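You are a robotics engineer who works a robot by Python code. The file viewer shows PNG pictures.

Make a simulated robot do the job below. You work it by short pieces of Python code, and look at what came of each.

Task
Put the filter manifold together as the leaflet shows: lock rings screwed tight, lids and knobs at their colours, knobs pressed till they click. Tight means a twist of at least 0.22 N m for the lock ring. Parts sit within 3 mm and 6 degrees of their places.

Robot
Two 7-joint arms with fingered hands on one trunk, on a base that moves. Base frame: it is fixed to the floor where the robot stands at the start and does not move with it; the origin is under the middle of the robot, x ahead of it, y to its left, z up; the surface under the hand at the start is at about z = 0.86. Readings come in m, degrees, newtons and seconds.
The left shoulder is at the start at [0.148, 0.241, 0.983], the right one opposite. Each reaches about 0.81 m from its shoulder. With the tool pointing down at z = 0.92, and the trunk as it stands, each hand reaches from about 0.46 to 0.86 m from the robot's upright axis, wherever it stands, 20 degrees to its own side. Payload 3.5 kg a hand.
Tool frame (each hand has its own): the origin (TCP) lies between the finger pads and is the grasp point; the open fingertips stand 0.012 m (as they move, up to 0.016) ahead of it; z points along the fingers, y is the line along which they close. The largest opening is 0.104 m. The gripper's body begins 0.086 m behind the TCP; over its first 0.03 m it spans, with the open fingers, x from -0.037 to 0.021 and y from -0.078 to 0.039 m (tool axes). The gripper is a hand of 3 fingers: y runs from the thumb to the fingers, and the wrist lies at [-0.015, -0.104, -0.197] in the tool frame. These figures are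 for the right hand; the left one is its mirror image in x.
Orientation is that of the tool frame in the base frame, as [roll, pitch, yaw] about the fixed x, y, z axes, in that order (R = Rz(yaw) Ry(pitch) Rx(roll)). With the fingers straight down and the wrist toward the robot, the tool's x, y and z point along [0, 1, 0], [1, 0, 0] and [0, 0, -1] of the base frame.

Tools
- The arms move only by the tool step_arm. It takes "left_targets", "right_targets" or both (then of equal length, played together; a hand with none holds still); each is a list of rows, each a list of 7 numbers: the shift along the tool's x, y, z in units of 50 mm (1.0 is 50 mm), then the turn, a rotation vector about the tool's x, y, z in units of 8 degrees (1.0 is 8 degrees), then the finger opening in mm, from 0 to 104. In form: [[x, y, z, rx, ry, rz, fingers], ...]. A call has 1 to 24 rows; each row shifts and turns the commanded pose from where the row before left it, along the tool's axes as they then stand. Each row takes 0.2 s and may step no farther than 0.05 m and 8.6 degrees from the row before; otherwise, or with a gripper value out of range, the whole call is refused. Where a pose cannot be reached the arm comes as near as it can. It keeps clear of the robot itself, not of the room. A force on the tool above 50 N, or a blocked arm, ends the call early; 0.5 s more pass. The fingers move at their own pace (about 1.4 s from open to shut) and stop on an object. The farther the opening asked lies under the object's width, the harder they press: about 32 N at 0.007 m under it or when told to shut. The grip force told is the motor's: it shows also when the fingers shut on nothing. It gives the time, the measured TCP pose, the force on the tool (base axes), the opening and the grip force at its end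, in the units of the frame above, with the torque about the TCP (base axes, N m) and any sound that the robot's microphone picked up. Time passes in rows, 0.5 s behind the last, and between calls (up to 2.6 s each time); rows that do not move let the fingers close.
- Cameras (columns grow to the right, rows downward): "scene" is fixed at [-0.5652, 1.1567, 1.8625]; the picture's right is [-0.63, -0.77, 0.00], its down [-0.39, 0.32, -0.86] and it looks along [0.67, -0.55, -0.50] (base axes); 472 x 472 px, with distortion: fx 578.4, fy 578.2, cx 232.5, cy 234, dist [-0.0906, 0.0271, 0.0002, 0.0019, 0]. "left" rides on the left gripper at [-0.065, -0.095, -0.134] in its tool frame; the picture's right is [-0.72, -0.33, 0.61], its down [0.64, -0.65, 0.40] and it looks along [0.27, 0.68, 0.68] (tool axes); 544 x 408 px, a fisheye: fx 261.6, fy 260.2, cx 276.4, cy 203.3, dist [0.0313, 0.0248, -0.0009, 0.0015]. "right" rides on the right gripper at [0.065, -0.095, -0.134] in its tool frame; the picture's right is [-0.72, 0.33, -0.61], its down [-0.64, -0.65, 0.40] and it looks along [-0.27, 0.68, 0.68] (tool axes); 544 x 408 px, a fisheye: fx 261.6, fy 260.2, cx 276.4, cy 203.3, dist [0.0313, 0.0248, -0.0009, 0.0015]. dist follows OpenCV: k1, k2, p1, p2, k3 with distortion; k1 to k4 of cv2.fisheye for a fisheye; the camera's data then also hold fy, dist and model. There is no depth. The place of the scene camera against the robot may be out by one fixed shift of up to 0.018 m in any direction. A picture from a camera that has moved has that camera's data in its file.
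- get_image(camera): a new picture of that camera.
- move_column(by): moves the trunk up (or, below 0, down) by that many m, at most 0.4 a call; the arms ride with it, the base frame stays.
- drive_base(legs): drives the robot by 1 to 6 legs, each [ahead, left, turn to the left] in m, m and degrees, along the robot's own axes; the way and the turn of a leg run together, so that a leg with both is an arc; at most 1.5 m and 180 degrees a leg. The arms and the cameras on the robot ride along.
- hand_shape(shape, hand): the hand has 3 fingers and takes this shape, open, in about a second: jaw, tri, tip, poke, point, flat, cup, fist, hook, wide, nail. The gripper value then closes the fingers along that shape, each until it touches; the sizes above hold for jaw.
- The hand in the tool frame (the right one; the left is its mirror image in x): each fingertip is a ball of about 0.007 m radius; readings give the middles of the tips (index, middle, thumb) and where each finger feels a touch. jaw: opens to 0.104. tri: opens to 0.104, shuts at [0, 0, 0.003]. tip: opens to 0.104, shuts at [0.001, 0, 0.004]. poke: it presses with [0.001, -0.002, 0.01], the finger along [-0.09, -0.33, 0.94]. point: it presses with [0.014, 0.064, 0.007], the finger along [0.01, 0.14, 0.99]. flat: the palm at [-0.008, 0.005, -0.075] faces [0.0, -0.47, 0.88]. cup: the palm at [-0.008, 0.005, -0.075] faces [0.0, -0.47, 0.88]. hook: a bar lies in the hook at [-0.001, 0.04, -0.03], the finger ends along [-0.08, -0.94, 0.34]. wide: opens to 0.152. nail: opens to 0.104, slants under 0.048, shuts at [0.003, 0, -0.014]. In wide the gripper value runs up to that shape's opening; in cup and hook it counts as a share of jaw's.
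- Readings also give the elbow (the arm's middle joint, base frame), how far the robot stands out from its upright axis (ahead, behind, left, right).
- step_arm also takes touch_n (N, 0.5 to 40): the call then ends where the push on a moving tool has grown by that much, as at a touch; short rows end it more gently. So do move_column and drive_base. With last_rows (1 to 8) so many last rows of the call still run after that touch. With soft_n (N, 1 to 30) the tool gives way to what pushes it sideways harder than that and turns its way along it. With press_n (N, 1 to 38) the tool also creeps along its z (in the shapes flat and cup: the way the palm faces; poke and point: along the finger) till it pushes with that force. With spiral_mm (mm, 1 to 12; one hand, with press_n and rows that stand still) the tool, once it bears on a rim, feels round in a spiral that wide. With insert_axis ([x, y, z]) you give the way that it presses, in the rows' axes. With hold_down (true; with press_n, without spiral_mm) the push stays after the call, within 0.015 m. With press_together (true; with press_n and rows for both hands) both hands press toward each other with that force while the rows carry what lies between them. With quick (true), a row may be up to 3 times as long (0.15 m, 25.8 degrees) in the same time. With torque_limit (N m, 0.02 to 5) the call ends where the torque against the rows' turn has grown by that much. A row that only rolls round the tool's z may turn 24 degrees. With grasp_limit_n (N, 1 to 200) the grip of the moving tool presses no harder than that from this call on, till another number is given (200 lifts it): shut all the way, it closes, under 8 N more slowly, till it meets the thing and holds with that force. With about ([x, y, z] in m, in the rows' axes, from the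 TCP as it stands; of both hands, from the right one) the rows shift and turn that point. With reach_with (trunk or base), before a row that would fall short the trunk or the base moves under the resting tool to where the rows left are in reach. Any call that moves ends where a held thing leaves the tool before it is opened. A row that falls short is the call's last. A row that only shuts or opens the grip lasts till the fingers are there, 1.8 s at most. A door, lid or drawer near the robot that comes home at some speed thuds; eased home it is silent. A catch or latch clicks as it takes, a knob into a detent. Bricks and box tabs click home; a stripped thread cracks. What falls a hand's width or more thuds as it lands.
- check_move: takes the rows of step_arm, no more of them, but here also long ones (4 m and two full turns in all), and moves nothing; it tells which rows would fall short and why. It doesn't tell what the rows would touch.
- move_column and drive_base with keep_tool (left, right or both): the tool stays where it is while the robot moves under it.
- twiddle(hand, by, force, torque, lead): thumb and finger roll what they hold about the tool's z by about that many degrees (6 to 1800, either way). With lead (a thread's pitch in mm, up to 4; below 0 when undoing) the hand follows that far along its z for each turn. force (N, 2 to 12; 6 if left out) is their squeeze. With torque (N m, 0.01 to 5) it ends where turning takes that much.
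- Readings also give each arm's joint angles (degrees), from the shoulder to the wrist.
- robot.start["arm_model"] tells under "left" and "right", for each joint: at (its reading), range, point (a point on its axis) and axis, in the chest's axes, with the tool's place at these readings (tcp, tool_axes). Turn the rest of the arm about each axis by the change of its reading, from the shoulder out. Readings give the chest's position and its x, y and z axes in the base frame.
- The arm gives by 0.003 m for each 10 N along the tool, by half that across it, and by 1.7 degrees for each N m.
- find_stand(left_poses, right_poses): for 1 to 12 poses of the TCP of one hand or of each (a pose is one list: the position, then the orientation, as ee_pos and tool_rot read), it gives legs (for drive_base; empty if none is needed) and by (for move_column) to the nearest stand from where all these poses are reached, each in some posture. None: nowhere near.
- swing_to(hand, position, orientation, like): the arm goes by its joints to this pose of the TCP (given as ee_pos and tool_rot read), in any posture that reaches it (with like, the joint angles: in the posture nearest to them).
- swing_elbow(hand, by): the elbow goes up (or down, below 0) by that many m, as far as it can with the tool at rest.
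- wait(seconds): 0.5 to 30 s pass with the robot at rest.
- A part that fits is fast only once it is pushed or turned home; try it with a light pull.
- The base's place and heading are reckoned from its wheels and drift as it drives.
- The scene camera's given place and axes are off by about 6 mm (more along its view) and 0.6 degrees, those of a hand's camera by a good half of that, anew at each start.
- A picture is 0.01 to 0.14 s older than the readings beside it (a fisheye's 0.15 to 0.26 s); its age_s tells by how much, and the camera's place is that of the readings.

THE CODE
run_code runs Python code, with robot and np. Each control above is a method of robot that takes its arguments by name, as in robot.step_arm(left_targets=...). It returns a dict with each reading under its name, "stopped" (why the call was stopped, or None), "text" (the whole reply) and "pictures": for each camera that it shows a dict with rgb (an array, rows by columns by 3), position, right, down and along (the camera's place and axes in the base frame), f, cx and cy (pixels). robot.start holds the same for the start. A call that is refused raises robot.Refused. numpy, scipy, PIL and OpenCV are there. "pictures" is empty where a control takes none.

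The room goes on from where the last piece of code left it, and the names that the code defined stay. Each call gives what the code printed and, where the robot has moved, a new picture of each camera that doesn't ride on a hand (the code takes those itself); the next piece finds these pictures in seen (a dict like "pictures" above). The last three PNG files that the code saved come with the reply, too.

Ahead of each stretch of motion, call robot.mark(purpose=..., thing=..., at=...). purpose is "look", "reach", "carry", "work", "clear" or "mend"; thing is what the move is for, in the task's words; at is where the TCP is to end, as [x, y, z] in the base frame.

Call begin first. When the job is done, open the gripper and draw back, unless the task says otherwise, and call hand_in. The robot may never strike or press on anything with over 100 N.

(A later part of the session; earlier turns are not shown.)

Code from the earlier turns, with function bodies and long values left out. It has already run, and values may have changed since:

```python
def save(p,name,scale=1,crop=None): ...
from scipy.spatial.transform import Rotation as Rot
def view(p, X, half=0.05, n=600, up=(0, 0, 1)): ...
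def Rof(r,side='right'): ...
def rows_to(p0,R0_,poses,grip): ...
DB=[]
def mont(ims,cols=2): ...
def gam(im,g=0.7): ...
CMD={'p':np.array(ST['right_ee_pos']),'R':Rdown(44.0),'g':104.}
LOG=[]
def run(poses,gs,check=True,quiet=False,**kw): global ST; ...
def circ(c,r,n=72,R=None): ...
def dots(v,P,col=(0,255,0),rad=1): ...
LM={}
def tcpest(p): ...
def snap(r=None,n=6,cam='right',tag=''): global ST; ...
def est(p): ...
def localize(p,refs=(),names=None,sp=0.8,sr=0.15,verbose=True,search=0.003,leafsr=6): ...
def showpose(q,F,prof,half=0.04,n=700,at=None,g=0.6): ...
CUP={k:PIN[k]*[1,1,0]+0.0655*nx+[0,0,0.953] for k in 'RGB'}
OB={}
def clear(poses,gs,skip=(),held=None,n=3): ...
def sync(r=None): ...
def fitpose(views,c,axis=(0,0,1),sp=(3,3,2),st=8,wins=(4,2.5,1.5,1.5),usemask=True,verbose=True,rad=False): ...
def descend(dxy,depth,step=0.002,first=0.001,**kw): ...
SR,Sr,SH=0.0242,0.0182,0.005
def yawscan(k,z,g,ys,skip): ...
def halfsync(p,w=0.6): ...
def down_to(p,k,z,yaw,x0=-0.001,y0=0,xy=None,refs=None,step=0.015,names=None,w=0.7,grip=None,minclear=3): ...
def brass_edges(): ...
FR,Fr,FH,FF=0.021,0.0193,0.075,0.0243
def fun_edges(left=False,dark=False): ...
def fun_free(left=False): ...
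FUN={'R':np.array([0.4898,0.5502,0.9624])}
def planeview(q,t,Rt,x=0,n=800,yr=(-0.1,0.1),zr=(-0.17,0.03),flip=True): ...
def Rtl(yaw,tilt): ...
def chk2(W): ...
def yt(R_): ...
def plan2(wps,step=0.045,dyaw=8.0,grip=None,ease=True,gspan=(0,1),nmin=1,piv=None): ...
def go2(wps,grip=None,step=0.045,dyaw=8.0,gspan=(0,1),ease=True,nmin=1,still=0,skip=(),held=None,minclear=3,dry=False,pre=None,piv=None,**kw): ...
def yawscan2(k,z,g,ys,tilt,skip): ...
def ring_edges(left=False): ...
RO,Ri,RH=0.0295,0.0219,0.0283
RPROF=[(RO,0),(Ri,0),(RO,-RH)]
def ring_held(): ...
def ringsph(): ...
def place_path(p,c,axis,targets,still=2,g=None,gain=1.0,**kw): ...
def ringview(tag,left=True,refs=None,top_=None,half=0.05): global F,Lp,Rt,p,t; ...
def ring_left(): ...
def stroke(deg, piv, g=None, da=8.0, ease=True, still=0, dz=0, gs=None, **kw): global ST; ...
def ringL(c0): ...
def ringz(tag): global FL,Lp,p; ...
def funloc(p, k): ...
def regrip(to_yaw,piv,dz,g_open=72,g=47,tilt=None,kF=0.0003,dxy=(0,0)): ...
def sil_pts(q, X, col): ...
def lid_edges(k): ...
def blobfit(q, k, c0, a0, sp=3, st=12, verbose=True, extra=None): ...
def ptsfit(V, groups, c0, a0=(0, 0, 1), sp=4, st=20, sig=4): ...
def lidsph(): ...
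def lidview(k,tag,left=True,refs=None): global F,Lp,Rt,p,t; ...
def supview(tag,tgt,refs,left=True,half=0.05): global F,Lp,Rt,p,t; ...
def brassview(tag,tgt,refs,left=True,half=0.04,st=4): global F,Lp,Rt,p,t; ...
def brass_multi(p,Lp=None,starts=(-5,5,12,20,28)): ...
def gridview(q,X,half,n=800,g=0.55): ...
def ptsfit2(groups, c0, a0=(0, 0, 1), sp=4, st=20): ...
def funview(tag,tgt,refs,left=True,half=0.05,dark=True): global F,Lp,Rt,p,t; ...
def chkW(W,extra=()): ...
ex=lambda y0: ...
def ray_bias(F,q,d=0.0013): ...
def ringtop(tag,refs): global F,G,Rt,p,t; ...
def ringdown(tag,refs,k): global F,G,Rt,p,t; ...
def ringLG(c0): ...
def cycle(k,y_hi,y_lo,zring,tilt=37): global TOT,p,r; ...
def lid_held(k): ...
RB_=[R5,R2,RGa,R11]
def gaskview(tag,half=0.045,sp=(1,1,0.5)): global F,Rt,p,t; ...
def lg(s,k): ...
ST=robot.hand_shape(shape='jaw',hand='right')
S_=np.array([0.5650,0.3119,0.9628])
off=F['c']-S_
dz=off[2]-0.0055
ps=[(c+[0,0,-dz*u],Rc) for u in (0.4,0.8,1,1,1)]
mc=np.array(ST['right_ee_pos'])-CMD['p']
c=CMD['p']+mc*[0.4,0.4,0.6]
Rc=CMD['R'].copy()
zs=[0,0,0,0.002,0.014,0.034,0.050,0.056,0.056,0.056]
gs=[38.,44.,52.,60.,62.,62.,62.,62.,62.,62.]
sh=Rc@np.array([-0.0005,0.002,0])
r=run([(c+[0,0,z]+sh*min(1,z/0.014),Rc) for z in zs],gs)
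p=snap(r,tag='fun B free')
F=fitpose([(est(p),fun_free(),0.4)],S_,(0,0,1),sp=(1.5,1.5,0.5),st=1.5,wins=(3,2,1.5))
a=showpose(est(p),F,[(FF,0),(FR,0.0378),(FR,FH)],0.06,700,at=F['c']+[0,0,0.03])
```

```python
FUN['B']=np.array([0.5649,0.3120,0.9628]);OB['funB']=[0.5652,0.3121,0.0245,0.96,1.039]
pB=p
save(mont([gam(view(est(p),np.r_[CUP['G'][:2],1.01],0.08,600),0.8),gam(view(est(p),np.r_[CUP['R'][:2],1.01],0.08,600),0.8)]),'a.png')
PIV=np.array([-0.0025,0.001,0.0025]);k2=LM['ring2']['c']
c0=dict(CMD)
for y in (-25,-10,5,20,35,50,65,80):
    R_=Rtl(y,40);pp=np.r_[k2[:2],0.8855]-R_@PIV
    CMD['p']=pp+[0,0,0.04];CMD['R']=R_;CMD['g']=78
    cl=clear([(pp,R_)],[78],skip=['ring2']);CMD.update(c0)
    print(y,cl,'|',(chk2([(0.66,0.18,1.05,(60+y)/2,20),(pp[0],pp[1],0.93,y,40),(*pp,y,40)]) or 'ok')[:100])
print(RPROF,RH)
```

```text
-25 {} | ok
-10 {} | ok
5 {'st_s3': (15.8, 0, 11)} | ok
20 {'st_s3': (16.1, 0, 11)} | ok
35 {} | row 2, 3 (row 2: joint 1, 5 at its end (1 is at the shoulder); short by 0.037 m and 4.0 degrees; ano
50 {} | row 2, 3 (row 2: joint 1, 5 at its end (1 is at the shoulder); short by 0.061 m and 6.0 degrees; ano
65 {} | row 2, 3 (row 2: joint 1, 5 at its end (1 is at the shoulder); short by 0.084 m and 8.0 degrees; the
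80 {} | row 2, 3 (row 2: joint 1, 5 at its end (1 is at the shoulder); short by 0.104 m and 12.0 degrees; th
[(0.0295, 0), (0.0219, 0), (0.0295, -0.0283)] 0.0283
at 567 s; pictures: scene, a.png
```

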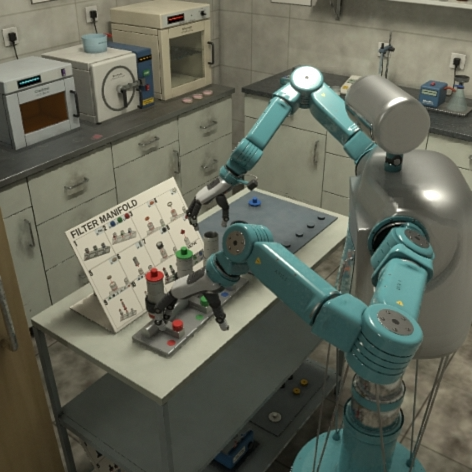

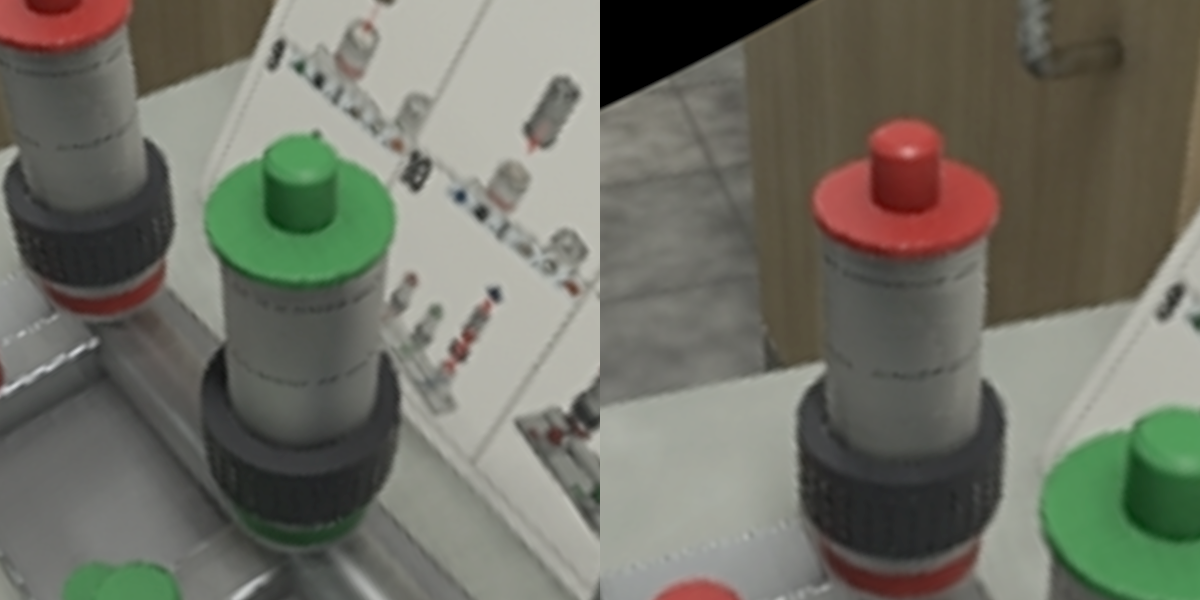

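```python
piv=np.array([-0.0014,0.001,-0.0009])
def P5(x,y,z,yw,tl,pv=PIV):
    return (*(np.array([x,y,z])-Rtl(yw,tl)@pv),yw,tl)
bx,by=CUP['B'][:2]
for yp in (-10,5):
  for yh,yl in ((85,-30),(100,-45),(110,-60)):
    W=[P5(0.62,0.23,1.06,45,10),P5(0.72,0.09,0.98,10,30),P5(k2[0],k2[1],0.925,yp,40),P5(k2[0],k2[1],0.8855,yp,40),P5(k2[0],k2[1],0.95,yp,40),P5(0.66,0.19,1.05,20,38),P5(0.59,0.28,1.075,50,36),P5(bx,by,1.066,yh,36),P5(bx,by,0.97,yh,37)]+[P5(bx,by,0.968,y,37) for y in np.linspace(yh,yl,5)[1:]]+[P5(bx,by,0.968,y,37) for y in np.linspace(yl,yh,4)[1:]]
    print(yp,yh,yl,(chk2(W) or 'ok')[:260])
c0=dict(CMD)
for y in range(-70,131,20):
    R_=Rtl(y,37);pp=np.r_[bx,by,0.966]-R_@piv
    CMD['p']=pp;CMD['R']=R_;CMD['g']=72
    print(y,clear([(pp,R_)],[72],skip=['cupB']));CMD.update(c0)
for s in LOG:
    ck=float(lg(s,'clock'))
    if 375<ck<470: print(ck,lg(s,'right_tool_rot'),lg(s,'right_joint angles'))
```

```text
-10 85 -30 ok
-10 100 -45 ok
-10 110 -60 ok
5 85 -30 row 12, 13, 14 (row 12: joint 1, 7 at its end (1 is at the shoulder); short by 0.001 m and 7.0 degrees; another posture of the arm reaches the last pose; with reach_with the robot looks for a place from which the rows are in reach)
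5 100 -45 row 9, 10, 12, 13, 14, 16 (row 9: joint 1, 2 at its end (1 is at the shoulder); short by 0.046 m and 1.0 degrees; another posture of the arm reaches the last pose; with reach_with the robot looks for a place from which the rows are in reach)
5 110 -60 row 9, 10, 12, 13, 14, 16 (row 9: joint 1, 2 at its end (1 is at the shoulder); short by 0.092 m and 1.0 degrees; another posture of the arm reaches the last pose; with reach_with the robot looks for a place from which the rows are in reach)
-70 {'funB': (6.2, 0, 4)}
-50 {'funB': (6.2, 0, 4)}
-30 {'funB': (6.3, 0, 4)}
-10 {'funB': (6.3, 0, 4)}
10 {'funB': (6.3, 0, 4)}
30 {'funB': (6.3, 0, 4)}
50 {'funB': (6.3, 0, 4)}
70 {'funB': (6.3, 0, 4)}
90 {'funB': (6.3, 0, 4)}
110 {'funB': (6.3, 0, 4), 'leaflet': (11.2, 0, 17)}
130 {'funB': (6.3, 0, 4), 'leaflet': (-8.3, 0, 17)}
377.7 [-179.9, -40.2, 80.2] [92.5, 119.0, -128.1, 100.5, 32.7, 3.0, 102.7]
379.2 [179.9, -40.1, 79.8] [104.3, 119.4, -140.1, 95.0, 31.9, 4.8, 99.2]
381.9 [179.9, -40.1, 79.8] [104.4, 119.3, -140.1, 95.0, 31.9, 4.6, 99.2]
386.5 [-179.9, -35.7, 173.8] [83.1, 34.0, -76.5, 72.1, 114.8, -57.6, -0.9]
388.0 [179.6, -37.5, 174.2] [79.3, 34.0, -76.7, 70.7, 116.7, -55.5, -4.8]
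391.5 [179.6, -37.5, 174.2] [73.7, 31.6, -75.5, 65.6, 116.2, -54.0, -11.1]
393.7 [179.7, -37.4, 174.1] [71.8, 30.6, -75.0, 64.1, 115.7, -53.3, -12.9]
397.2 [180.0, -37.7, 54.6] [55.8, 7.8, -69.2, 91.7, -1.7, -115.2, 146.6]
403.4 [-179.9, -37.1, 177.6] [69.5, 27.7, -69.4, 60.4, 112.2, -59.3, -16.1]
407.1 [-179.8, -37.2, 57.7] [52.0, 7.7, -64.9, 92.5, -6.3, -112.0, 140.1]
413.2 [-179.0, -37.1, 178.5] [68.9, 25.9, -66.1, 58.1, 109.7, -63.0, -16.6]
417.1 [179.9, -36.7, 60.1] [50.7, 8.0, -63.1, 93.9, -7.8, -110.9, 136.5]
423.3 [-179.7, -37.0, 178.6] [67.8, 26.3, -64.7, 59.0, 108.6, -62.6, -16.6]
427.1 [179.9, -37.2, 60.3] [48.4, 7.2, -61.0, 94.1, -10.9, -110.1, 134.7]
433.4 [-179.8, -37.2, 178.8] [66.9, 25.7, -62.7, 58.7, 107.1, -63.6, -16.7]
437.1 [179.9, -36.9, 60.5] [47.4, 6.5, -59.4, 93.9, -12.3, -109.8, 132.9]
443.5 [-179.8, -37.1, 178.2] [66.1, 25.6, -61.3, 59.2, 105.5, -63.7, -15.7]
447.3 [-179.9, -36.9, 60.4] [45.9, 5.8, -57.7, 94.0, -14.4, -109.2, 131.2]
453.7 [-179.6, -36.9, 178.4] [65.2, 24.9, -59.2, 58.7, 103.7, -64.8, -16.0]
457.5 [179.7, -37.0, 60.3] [44.3, 4.5, -55.9, 93.4, -17.2, -108.7, 129.5]
463.7 [179.7, -36.9, 179.1] [64.7, 24.5, -57.8, 58.5, 103.1, -65.4, -16.6]
467.5 [-179.8, -37.2, 66.2] [42.8, 7.4, -54.8, 97.5, -15.6, -104.2, 125.1]
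468.9 [179.6, -37.3, 64.5] [43.0, 6.2, -54.9, 96.3, -17.0, -105.6, 126.2]
at 567 s; pictures: scene
```

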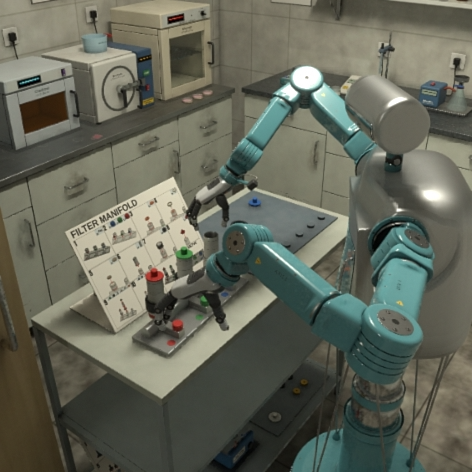

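```python
robot.mark(purpose='reach',thing='lock ring',at=[float(k2[0]),float(k2[1]),0.8855])
W=[(0.615,0.235,1.068,45,10),(0.72,0.09,0.99,10,30),(k2[0],k2[1],0.925,-12,40)]
go2(W,grip=78,piv=PIV,dry=True)
r=go2(W,grip=78,piv=PIV,still=2,minclear=8)
p=snap(r,tag='hover ring2');t,Rt=tcpest(p)
F=fitpose([(est(p),ring_edges(),0.4)],k2,(0,0,1),sp=(4,4,0.4),st=0.3,wins=(7,4,2.5,1.5))
print((F['c']-k2)*1000,r['right_joint angles'])
save(mont([showpose(est(p),F,RPROF,0.06,700),gam(view(est(p),F['c'],0.06,700),0.6)]),'a.png')
```

```text
rows 12 clearance {'funB': (19.7, 0, 0)}
None
rows 12 clearance {'funB': (19.7, 0, 0)}
stopped: None | t 569.9 | pos [0.7564, 0.049, 0.9317] rot [-179.7, -40.1, 77.8] F [0.2, 0.1, 0.2] M [-0.01, 0.01, -0.01] w 0.0772 gf 0.1
   meas-cmd mm [2.7 1.2 3.2] {'right_mean force': [-0.25, 0.17, 0.18]}
fit c [0.7557 0.0459 0.8948] axis [-0.0007  0.0008  1.    ] tilt 0.1 dr 0.00 sd [0.28 0.15 0.36 0.29 0.3 ] [(22, 0.13), (23, 0.17), (8, 0.34)]
[ 1.0428 -1.3565  0.4136] [-22.3, 53.5, 20.8, 107.5, 34.5, -40.7, 82.4]
at 570 s; pictures: scene, a.png
```

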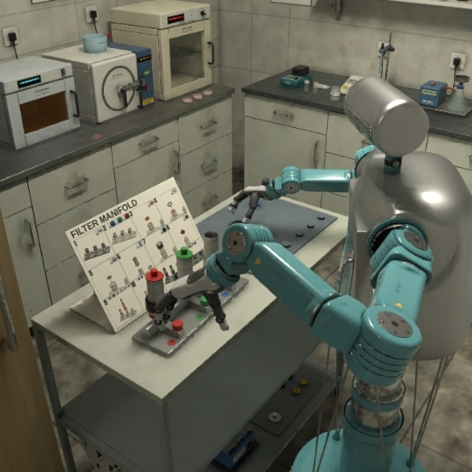

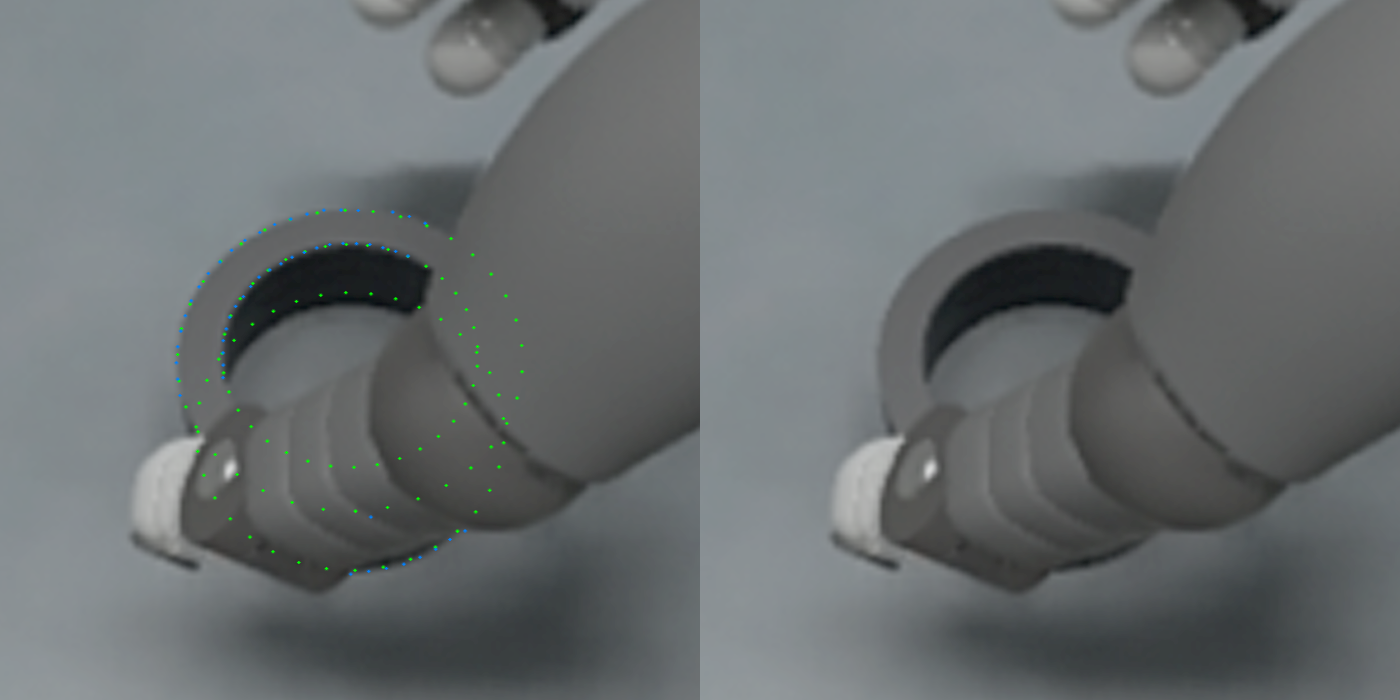

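```python
k2=np.r_[F['c'][:2],0.8945]
halfsync(p,0.5)
r=go2([(k2[0],k2[1],0.909,-12,40),(k2[0],k2[1],0.8855,-12,40)],step=0.014,piv=PIV,still=2,skip=['ring2'])
p=snap(r,tag='at ring2');t,Rt=tcpest(p)
F=fitpose([(est(p),ring_held(),0.4)],k2,(0,0,1),sp=(3,3,0.5),st=0.3,wins=(5,3,2,1.5),usemask=False)
print((F['c']-k2)*1000,'ring - pivot',(F['c']-(t+Rt@PIV))*1000,'in tool',(F['c']-[0,0,0.009]-t)@Rt*1000,r['right_joint angles'])
save(mont([showpose(est(p),F,RPROF,0.06,700),gam(view(est(p),F['c'],0.06,700),0.6)]),'a.png')
```

```text
rows 4 clearance {}
stopped: None | t 571.2 | pos [0.7545, 0.0471, 0.8884] rot [179.7, -39.7, 77.7] F [-0.4, 0.7, -0.3] M [0.02, 0.01, -0.01] w 0.0772 gf 0.1
   meas-cmd mm [-0.3  0.7 -0.6] {'right_mean force': [-0.26, 0.04, -0.11]}
fit c [0.7528 0.0457 0.8945] axis [ 0.0002 -0.0001  1.    ] tilt 0.0 dr 0.00 sd [0.34 0.16 0.38 0.26 0.22] [(25, 0.1), (20, 0.1), (6, 0.26), (6, 0.3), (11, 0.1)]
[-2.8862 -0.1733  0.0246] ring - pivot [-2.6023 -0.8226  9.6409] in tool [-3.1355 -1.3601  1.127 ] [-19.3, 49.2, 15.9, 102.2, 30.3, -36.0, 80.7]
at 571 s; pictures: scene, a.png
```

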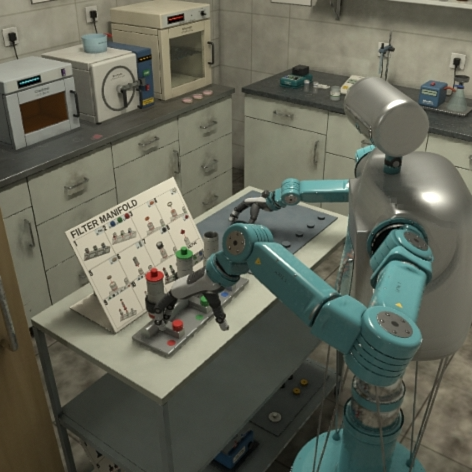

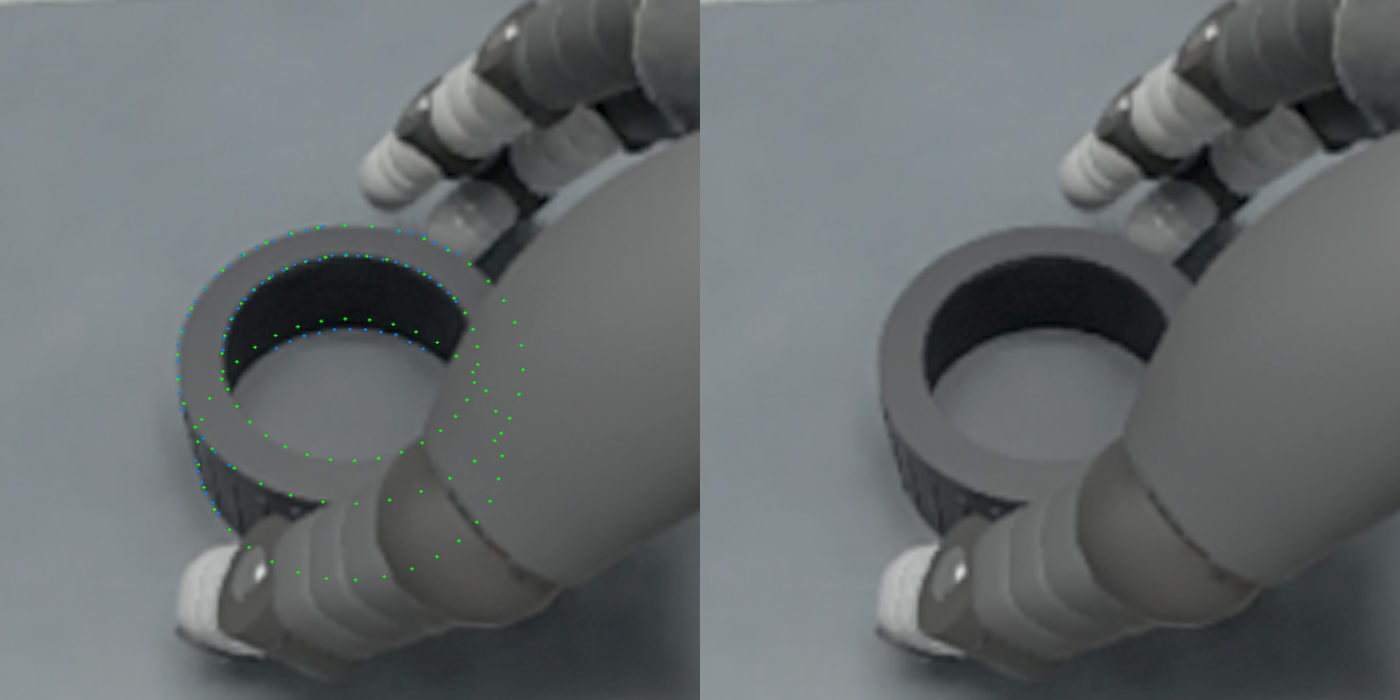

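```python
c=CMD['p']+[-0.0019,-0.0005,0.0003];Rc=CMD['R'].copy()
r=run([(c,Rc)]*8,[68.,63.,59.,55.,51.,47.,47.,47.])
p=snap(r,tag='grip ring2');t,Rt=tcpest(p)
F=fitpose([(est(p),ring_held(),0.4)],F['c'],(0,0,1),sp=(2,2,0.7),st=2,wins=(4,2.5,1.5,1.2),usemask=False)
print((F['c']-k2)*1000,'in tool',(F['c']-t)@Rt*1000,F['R'][:,2]@Rt,r['right_fingertips'])
for i in (199,):
    q=DB[i];t_,R_=tcpest(q);G=fitpose([(est(q),ring_held(),0.4)],t_+R_@((F['c']-t)@Rt),(0,0,1),sp=(2,2,0.7),st=2,wins=(4,2.5,1.5,1.2),usemask=False);print('green was',(G['c']-t_)@R_*1000,G['R'][:,2]@R_)
save(mont([showpose(est(p),F,RPROF,0.06,700),gam(view(est(p),F['c'],0.06,700),0.6)]),'a.png')
```

```text
stopped: None | t 573.9 | pos [0.7534, 0.0474, 0.8903] rot [179.7, -39.7, 77.7] F [0.7, 0.3, 0.7] M [-0.01, 0.01, -0.01] w 0.0501 gf 10.3
   meas-cmd mm [0.5 1.5 1. ] {'right_mean force': [0.23, 0.11, -0.1], 'right_touch': [[0.0051, 0.0286, 0.0032], [-0.01, 0.0293, 0.0034], [0.0001, -0.0288, 0.0013]]}
fit c [0.7533 0.0452 0.8954] axis [ 0.0005 -0.0094  1.    ] tilt 0.5 dr 0.00 sd [0.47 0.23 0.49 0.54 0.37] [(25, 0.11), (20, 0.1), (5, 0.19), (5, 0.33), (11, 0.09)]
[-2.3945 -0.7416  0.8569] in tool [ 1.5396  0.4136 -5.2923] [ 0.6318  0.0065 -0.7751] [[0.0054, 0.033, 0.0045], [-0.0111, 0.0343, 0.0034], [-0.0003, -0.0341, 0.003]]
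fit c [ 0.7083 -0.1318  0.8953] axis [ 0.0066 -0.0054  1.    ] tilt 0.5 dr 0.00 sd [0.41 0.24 0.46 0.49 0.33] [(25, 0.09), (21, 0.08), (4, 0.28), (6, 0.1), (11, 0.09)]
green was [ 4.7179  0.5808 -3.4992] [ 0.6398  0.0043 -0.7686]
at 574 s; pictures: scene, a.png
```

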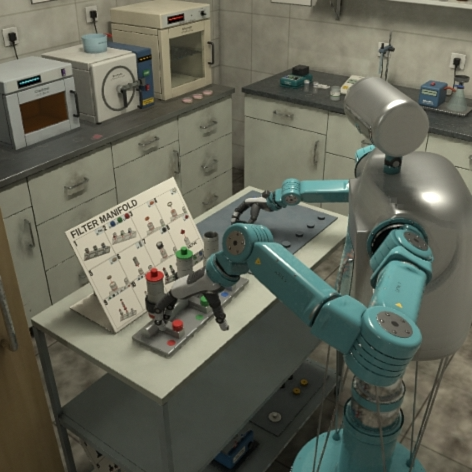

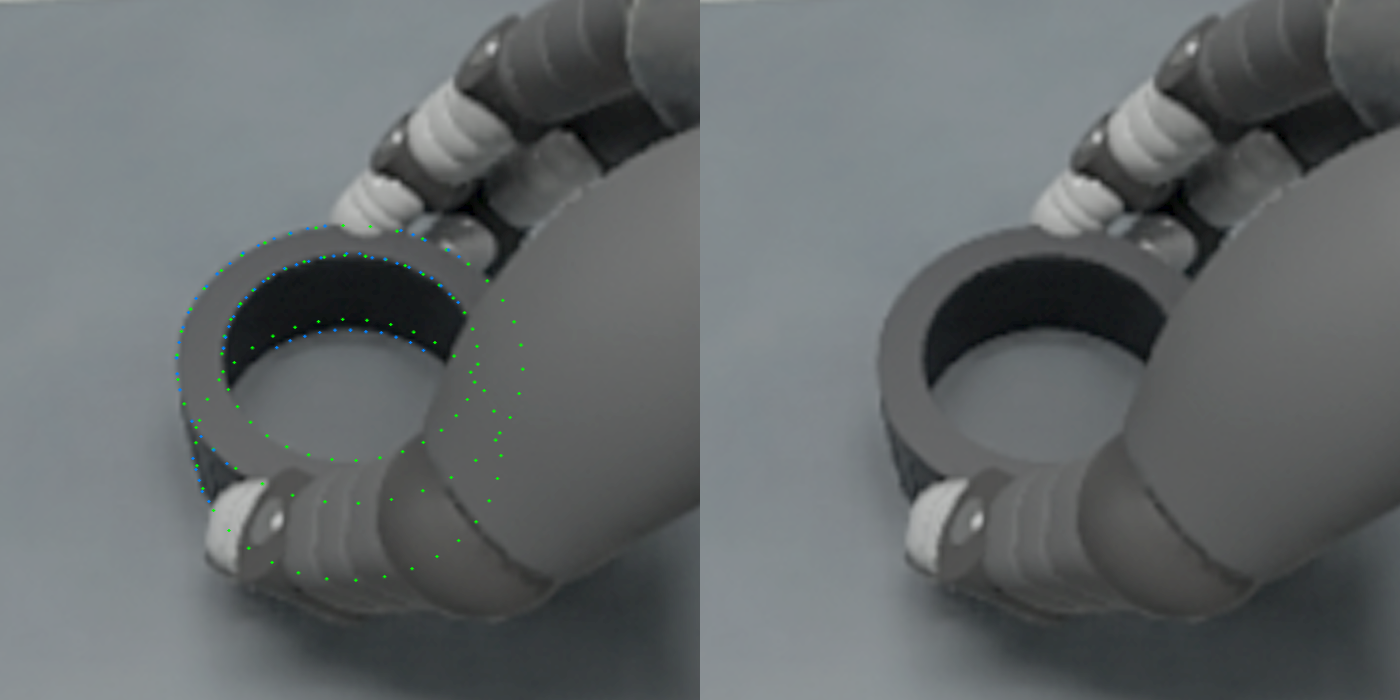

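```python
HELD=((F['c']-t)@Rt,F['R'][:,2]@Rt);hr=ringsph()
LM['ring2']['alive']=False;OB.pop('ring2',None)
top=FUN['B']+[0,0,FH];zt=1.0377+RH+0.009
c=CMD['p']+CMD['R']@HELD[0]
def Wc(yh): return [(c[0]-0.003,c[1]+0.004,0.935,-12,39.5),(0.70,0.13,1.03,-2,39),(0.62,0.24,1.088,35,38),(0.575,0.298,1.090,yh-15,38),(top[0],top[1],zt,yh,38)]
for yh,yl in ((85,-35),(95,-45),(100,-55)):
    ex=[P5(bx,by,0.97,yh,37)]+[P5(bx,by,0.966,y,37) for y in np.linspace(yh,yl,5)[1:]]+[P5(bx,by,0.966,y,37) for y in np.linspace(yl,yh,4)[1:]]
    print(yh,yl,chkW(Wc(yh),ex))
go2(Wc(95),piv=HELD[0],held=hr,dry=True)
```

```text
85 -35 (16, None)
95 -45 (18, None)
100 -55 (18, None)
rows 18 clearance {'funB': (7.2, 17, 31)}
None
at 574 s; pictures: scene
```

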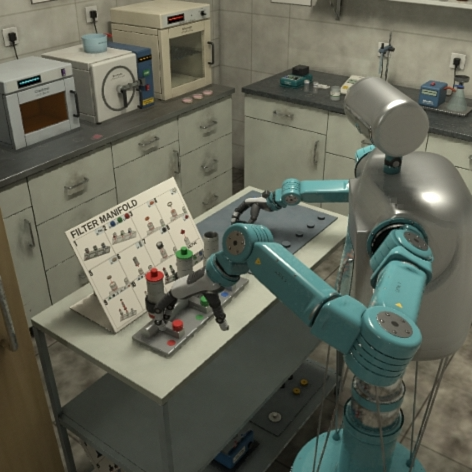

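```python
print([lg(s,'right_elbow') for s in LOG if 390<float(lg(s,'clock'))<430])
zt=1.0377+RH+0.013
robot.mark(purpose='carry',thing='lock ring',at=[float(bx),float(by),0.973])
r=go2(Wc(92),piv=HELD[0],held=hr,still=2,minclear=8)
print(r['right_joint angles'],r['right_elbow'])
ringtop('ring over B',RB_)
```

```text
['[0.558, 0.0482, 1.169]', '[0.5583, 0.0496, 1.1614]', '[0.4669, 0.1239, 1.0791]', '[0.547, 0.0618, 1.1541]', '[0.4586, 0.1155, 1.0637]', '[0.544, 0.07, 1.1464]', '[0.4584, 0.1135, 1.0579]', '[0.5424, 0.064, 1.1432]', '[0.4491, 0.1113, 1.0498]']
rows 17 clearance {'funB': (11.2, 16, 31)}
stopped: None | t 577.9 | pos [0.5639, 0.3129, 1.0765] rot [180.0, -37.7, -178.2] F [-0.3, 0.2, 0.2] M [0.02, -0.02, 0.02] w 0.0503 gf 16.1
   meas-cmd mm [1.  1.4 2.6] {'right_mean force': [0.47, 0.02, -0.27], 'right_touch': [[0.005, 0.0281, 0.0036], [-0.0106, 0.0294, 0.0038], [-0.0008, -0.0287, 0.0024]]}
[58.3, 38.5, -32.5, 79.2, 99.6, -88.5, -7.0] [0.5587, -0.0124, 1.1309]
loc right 262 [-1.17 -0.11 -1.07 -0.05 -0.02 -0.01] sd [0.19 0.19 0.16 0.07 0.06 0.04] [('dotB', 0.5), ('btopG', 0.9), ('bbotG', 1.3), ('btopB', 1.0), ('bbotB', 1.5)] [(16, 0.3), (17, 0.4), (10, 0.5)]
fit c [0.5654 0.3133 1.0805] axis [0.0089 0.0061 0.9999] tilt 0.6 dr 0.00 sd [0.23 0.28 0.38 0.58 0.68] [(25, 0.1), (19, 0.09), (5, 0.11), (6, 0.1)]
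fit c [0.5644 0.3116 1.0378] axis [0.     0.0001 1.    ] tilt 0.0 dr 0.00 sd [0.31 0.29 0.3  0.2  0.2 ] [(13, 0.12)]
in tool [ 0.9958  0.3998 -5.6514] [ 0.6041  0.0049 -0.7969] ring-funnel [ 0.9468  1.6977 42.7088] with bias [ 0.6979  2.4216 41.6581]
at 578 s; pictures: scene, a.png
```

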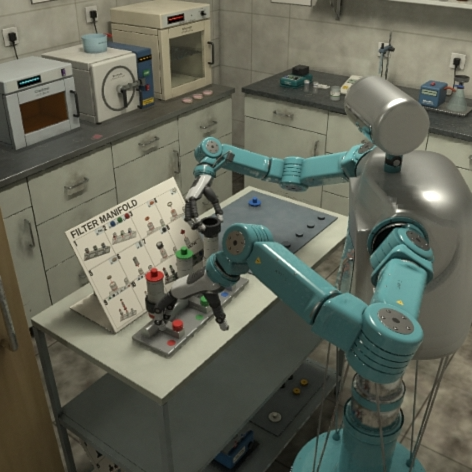

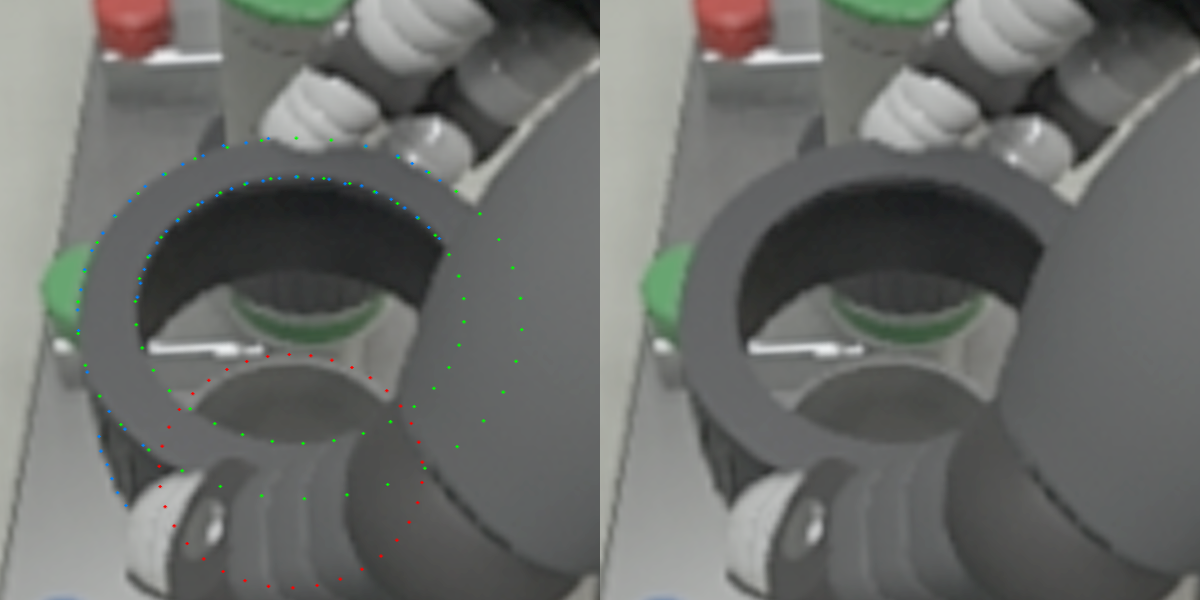

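```python
HELD=((F['c']-t)@Rt,F['R'][:,2]@Rt)
cb=ray_bias(F,est(p));g_=G['c'].copy()
mc=np.array(ST['right_ee_pos'])-CMD['p'];CMD['p']=CMD['p']+0.4*mc
tgs=[(np.r_[g_[:2],z],u) for z,u in ((1.076,0.5),(1.069,1),(1.060,1),(1.051,1),(1.046,1))]
r=place_path(p,cb,F['R'][:,2],tgs,still=2)
ringtop('ring on top B',RB_)
```

```text
stopped: None | t 579.4 | pos [0.5639, 0.3102, 1.04] rot [179.6, -37.3, -178.0] F [-0.3, -0.1, -0.2] M [-0.04, 0.01, -0.02] w 0.0503 gf 15.9
   meas-cmd mm [ 1.3  0.5 -1.4] {'right_mean force': [0.24, -0.18, -0.04], 'right_touch': [[0.0049, 0.0278, 0.0034], [-0.0109, 0.0289, 0.0041], [-0.0015, -0.0289, 0.0025]]}
loc right 263 [-0.87  0.16  0.09 -0.01 -0.01 -0.13] sd [0.11 0.14 0.17 0.06 0.04 0.05] [('dotB', 0.6), ('btopB', 0.6), ('bbotB', 1.4)] [(14, 0.3), (13, 0.5), (14, 0.2)]
fit c [0.5658 0.3107 1.0452] axis [ 0.0099 -0.0032  0.9999] tilt 0.6 dr 0.00 sd [0.22 0.29 0.39 0.6  0.68] [(25, 0.09), (19, 0.12), (4, 0.1), (6, 0.21)]
fit c [0.5646 0.3115 1.0378] axis [0. 0. 1.] tilt 0.0 dr -0.00 sd [0.18 0.29 0.29 0.2  0.2 ] [(21, 0.09)]
in tool [ 0.8951  0.2929 -5.7663] [ 0.5981  0.0019 -0.8014] ring-funnel [ 1.2263 -0.7639  7.4374] with bias [ 0.9874 -0.0328  6.3894]
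at 579 s; pictures: scene, a.png
```

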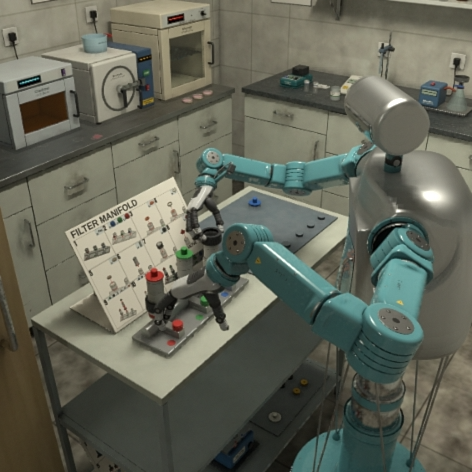

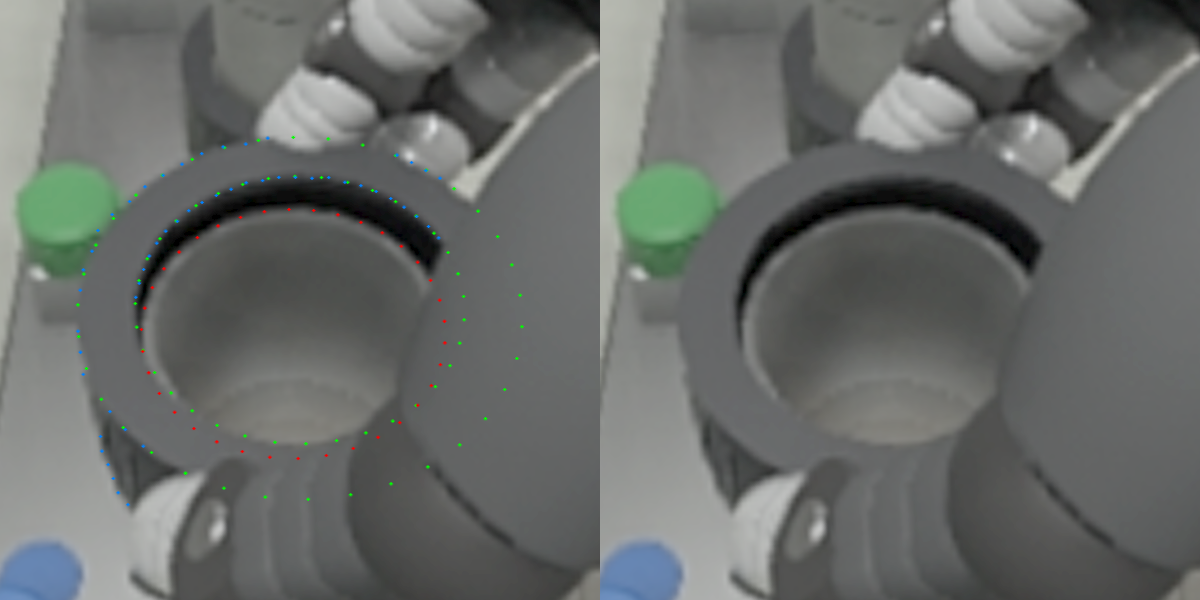

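```python
HELD=((F['c']-t)@Rt,F['R'][:,2]@Rt)
c=CMD['p']+[-0.0007,0.0,0];Rc=CMD['R'].copy()
zs=[-0.0008,-0.002,-0.004,-0.0065,-0.009,-0.013,-0.018,-0.023,-0.027,-0.027,-0.027]
r=run([(c+[0,0,z],Rc) for z in zs],[CMD['g']]*len(zs),touch_n=2.8)
ringdown('ring mid B',RB_,'B')
```

```text
stopped: None | t 581.8 | pos [0.5619, 0.309, 1.0132] rot [179.6, -37.3, -178.0] F [-0.1, 0.6, 0.4] M [-0.04, -0.03, -0.01] w 0.0503 gf 16.2
   meas-cmd mm [-0.  -0.7 -1.2] {'right_mean force': [0.18, 0.54, -0.47], 'right_touch': [[0.0061, 0.0278, 0.0042], [-0.0097, 0.0288, 0.0041], [-0.0004, -0.0294, 0.0017]]}
loc right 264 [ 0.1   1.61  0.18 -0.11  0.03 -0.16] sd [0.09 0.09 0.17 0.05 0.05 0.04] [('dotB', 0.7), ('btopB', 0.5), ('bbotB', 1.1)] [(12, 0.4), (10, 0.4), (13, 0.1)]
fit c [0.5639 0.3114 1.0373] axis [0.0006 0.0033 1.    ] tilt 0.2 dr -0.00 sd [0.16 0.27 0.36 0.24 0.24] [(22, 0.16), (12, 0.18), (12, 0.22), (17, 0.36)]
ring [0.5645 0.3117 1.0175] ring-cup [-0.7119 -0.434 ] funnel top-cup [-1.3941 -0.7127]
at 582 s; pictures: scene, a.png
```

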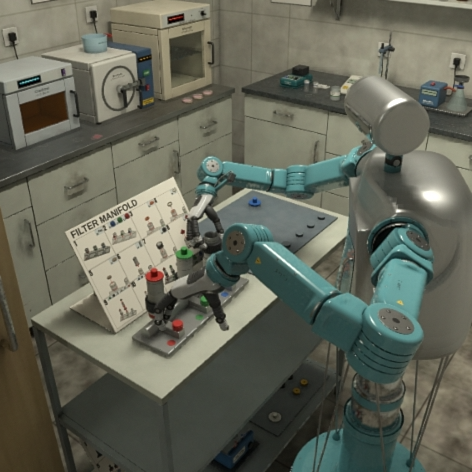

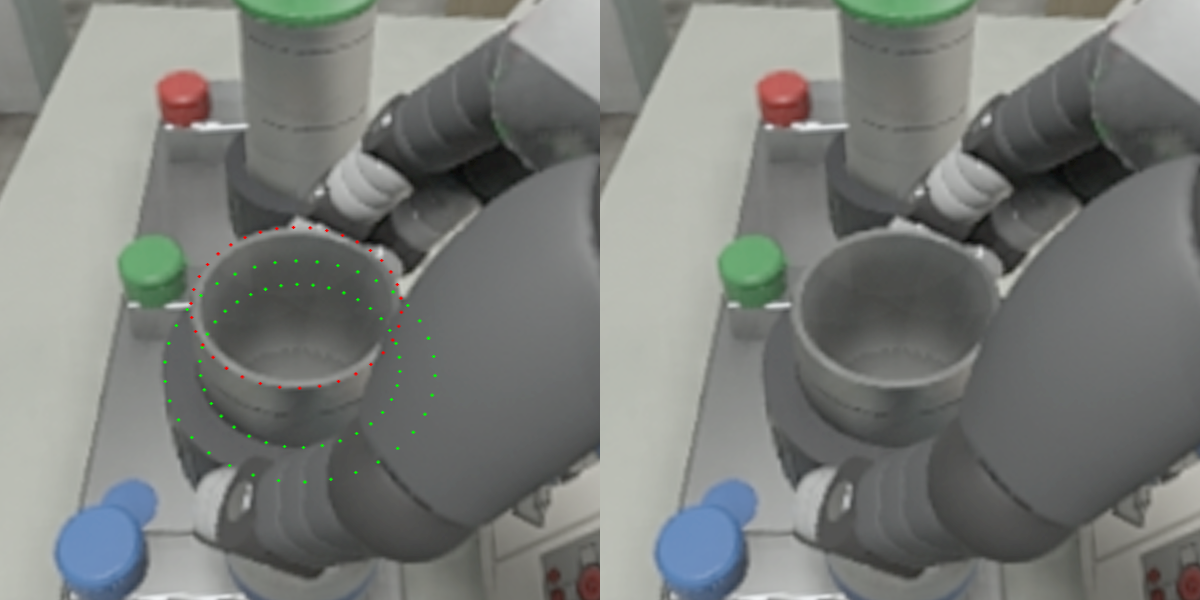

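```python
c=CMD['p']+[0.0003,0.0002,0];Rc=CMD['R'].copy()
zs=[-0.003,-0.008,-0.013,-0.018,-0.0215,-0.0215,-0.0215]
r=run([(c+[0,0,z],Rc) for z in zs],[CMD['g']]*len(zs),touch_n=2.8)
ringdown('ring down B',RB_,'B')
```

```text
stopped: None | t 583.4 | pos [0.5608, 0.3115, 0.9915] rot [179.6, -37.3, -178.0] F [-0.1, 0.0, -0.8] M [-0.03, 0.02, -0.01] w 0.0502 gf 15.4
   meas-cmd mm [-1.4  1.6 -1.4] {'right_mean force': [0.36, -0.32, -0.19], 'right_touch': [[0.0049, 0.0281, 0.0041], [-0.01, 0.0283, 0.004], [0.0011, -0.0287, 0.0032]]}
loc right 265 [ 0.23  0.16  0.18 -0.09  0.02 -0.11] sd [0.06 0.06 0.16 0.04 0.04 0.02] [('dotB', 1.1), ('btopB', 0.3), ('bbotB', 0.5)] [(10, 0.4), (7, 0.6), (15, 0.1), (3, 0.7)]
fit c [0.5637 0.3113 1.0375] axis [0.0025 0.0082 1.    ] tilt 0.5 dr -0.00 sd [0.11 0.24 0.26 0.21 0.23] [(25, 0.17), (15, 0.26), (16, 0.14), (17, 0.24)]
ring [0.5636 0.3127 0.9958] ring-cup [-1.6883  0.6144] funnel top-cup [-1.5985 -0.8458]
at 583 s; pictures: scene, a.png
```

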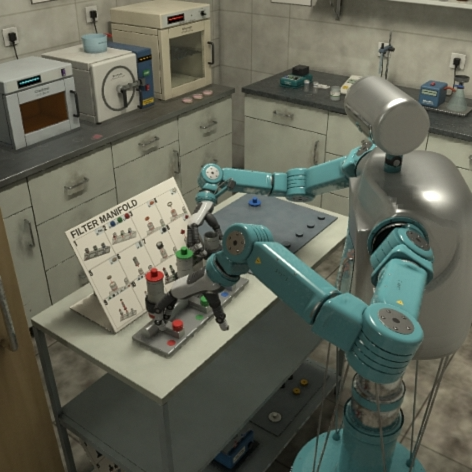

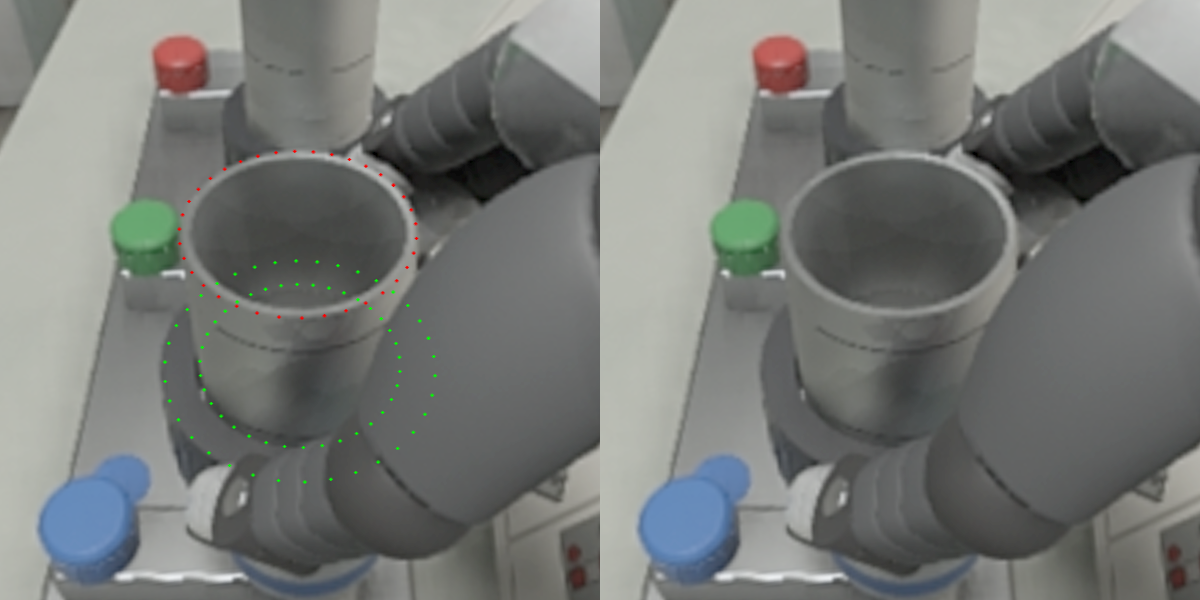

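```python
r=descend((0.0010,-0.0006),0.0215,step=0.002,first=0.0006,touch_n=3)
ringdown('ring touch B',RB_,'B')
```

```text
stopped: stopped in row 11 (right hand): the force on the tool changed by as much as was asked; the commanded pose now lies on the row's line, as far along as the tool got | t 586.1 | pos [0.5622, 0.3109, 0.9762] rot [179.6, -37.3, -178.0] F [0.7, 1.3, -0.5] M [0.02, -0.02, -0.02] w 0.0502 gf 14.7
   meas-cmd mm [-1.   1.6  4.8] {'right_touch': [[0.0053, 0.0281, 0.0037], [-0.0118, 0.0291, 0.0038], [-0.0007, -0.0288, 0.0031]], 'stopped in row 11 (right hand)': "the force on the tool changed by as much as was asked; the commanded pose now lies on the row's line, as far along as the tool got"}
sunk 15.3
loc right 266 [ 0.48  0.04 -0.16  0.02 -0.02 -0.13] sd [0.05 0.08 0.16 0.04 0.03 0.02] [('dotB', 1.2)] [(12, 0.3), (7, 0.7), (15, 0.1), (5, 0.6)]
fit c [0.5644 0.3113 1.0371] axis [0.0009 0.0053 1.    ] tilt 0.3 dr -0.00 sd [0.12 0.26 0.24 0.2  0.21] [(25, 0.11), (18, 0.22), (16, 0.09), (17, 0.48)]
ring [0.5652 0.312  0.9801] ring-cup [-0.0405 -0.1159] funnel top-cup [-0.8459 -0.807 ]
at 586 s; pictures: scene, a.png
```

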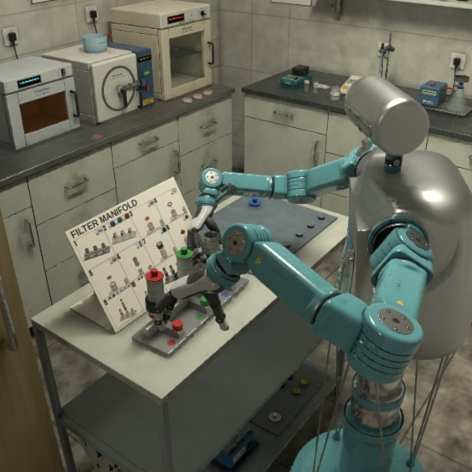

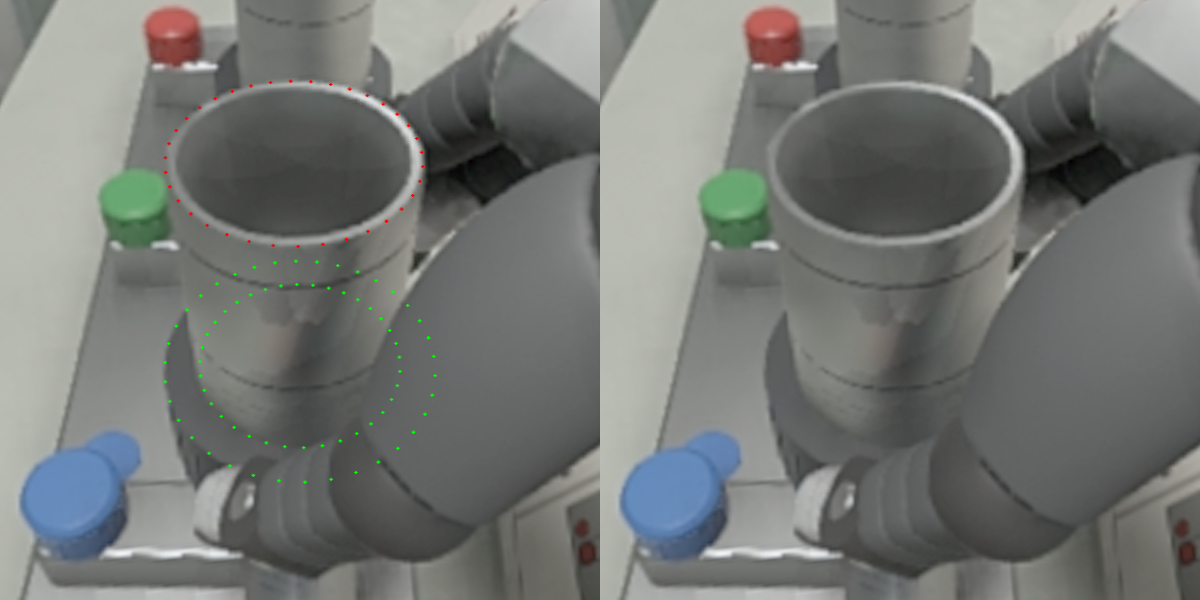

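```python
sync()
piv1=(ray_bias(dict(c=t+Rt@HELD[0]),est(p))-t)@Rt-0.005*HELD[1];print(piv1)
def chk_stroke(deg,pv):
    n=int(np.ceil(abs(deg)/8.2));c=CMD['p']+CMD['R']@pv;ps=[]
    for x in np.arange(1,n+1)/n:
        R_=Rot.from_euler('z',deg*x,degrees=True).as_matrix()@CMD['R'];ps.append((c-R_@pv,R_))
    return robot.check_move(right_targets=rows_to(CMD['p'],CMD['R'],ps,CMD['g'])).get('right hand would fall short')
for d in (-120,-135,-150,-165): print(d,(chk_stroke(d,piv1) or 'ok')[:150])
print(ST['right_joint angles'],ST["right joints allow a turn about the tool's z of"])
```

```text
[-0.0026  0.001  -0.0008]
-120 ok
-135 ok
-150 ok
-165 row 20, 21 (row 20: the arm would meet the robot's body; short by 0.0 m and 3.0 degrees; the last pose is in reach with the trunk moved by -0.05 m; wi
[49.1, 36.3, -33.2, 73.6, 96.3, -82.1, -18.9] [160.0, -40.0]
at 586 s; pictures: scene
```

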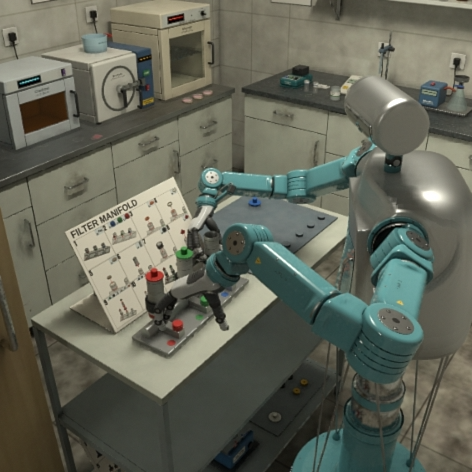

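```python
robot.mark(purpose='work',thing='lock ring',at=[float(bx),float(by),0.968])
y0=yt(CMD['R'])[0]
r=stroke(-134,piv1,da=8.2,press_n=3,torque_limit=0.3,still=2)
TOT=y0-yt(Rof(r))[0];print('total',TOT,r['right_joint angles'],r['right_elbow'])
p=snap(r,tag='screw B')
t_,R_,G=funloc(p,'B');print('ring top',t_+R_@HELD[0])
save(gam(view(est(p),np.r_[bx,by,0.99],0.09,800),0.7),'a.png')
```

```text
stopped: None | t 590.3 | pos [0.5668, 0.3137, 0.9718] rot [180.0, -37.5, 47.5] F [-1.5, -1.0, 2.1] M [0.04, 0.03, 0.01] w 0.0506 gf 16.6
   meas-cmd mm [ 1.2 -0.8 -4.4] {'right_mean force': [-0.7, -1.24, 1.73], 'right_touch': [[0.0044, 0.0286, 0.0028], [-0.0103, 0.0286, 0.0039], [0.0, -0.0291, 0.0017]]}
   yaw -42.5 tilt 37.5 heard None
total 134.25760214798012 [23.3, 3.6, -33.1, 113.1, -39.7, -110.4, 111.8] [0.3704, 0.0484, 0.9806]
funloc err [-1.4 -1.3 -0.9] [25, 16, 14, 30]
ring top [0.5665 0.3127 0.9779]
at 590 s; pictures: scene, a.png
```

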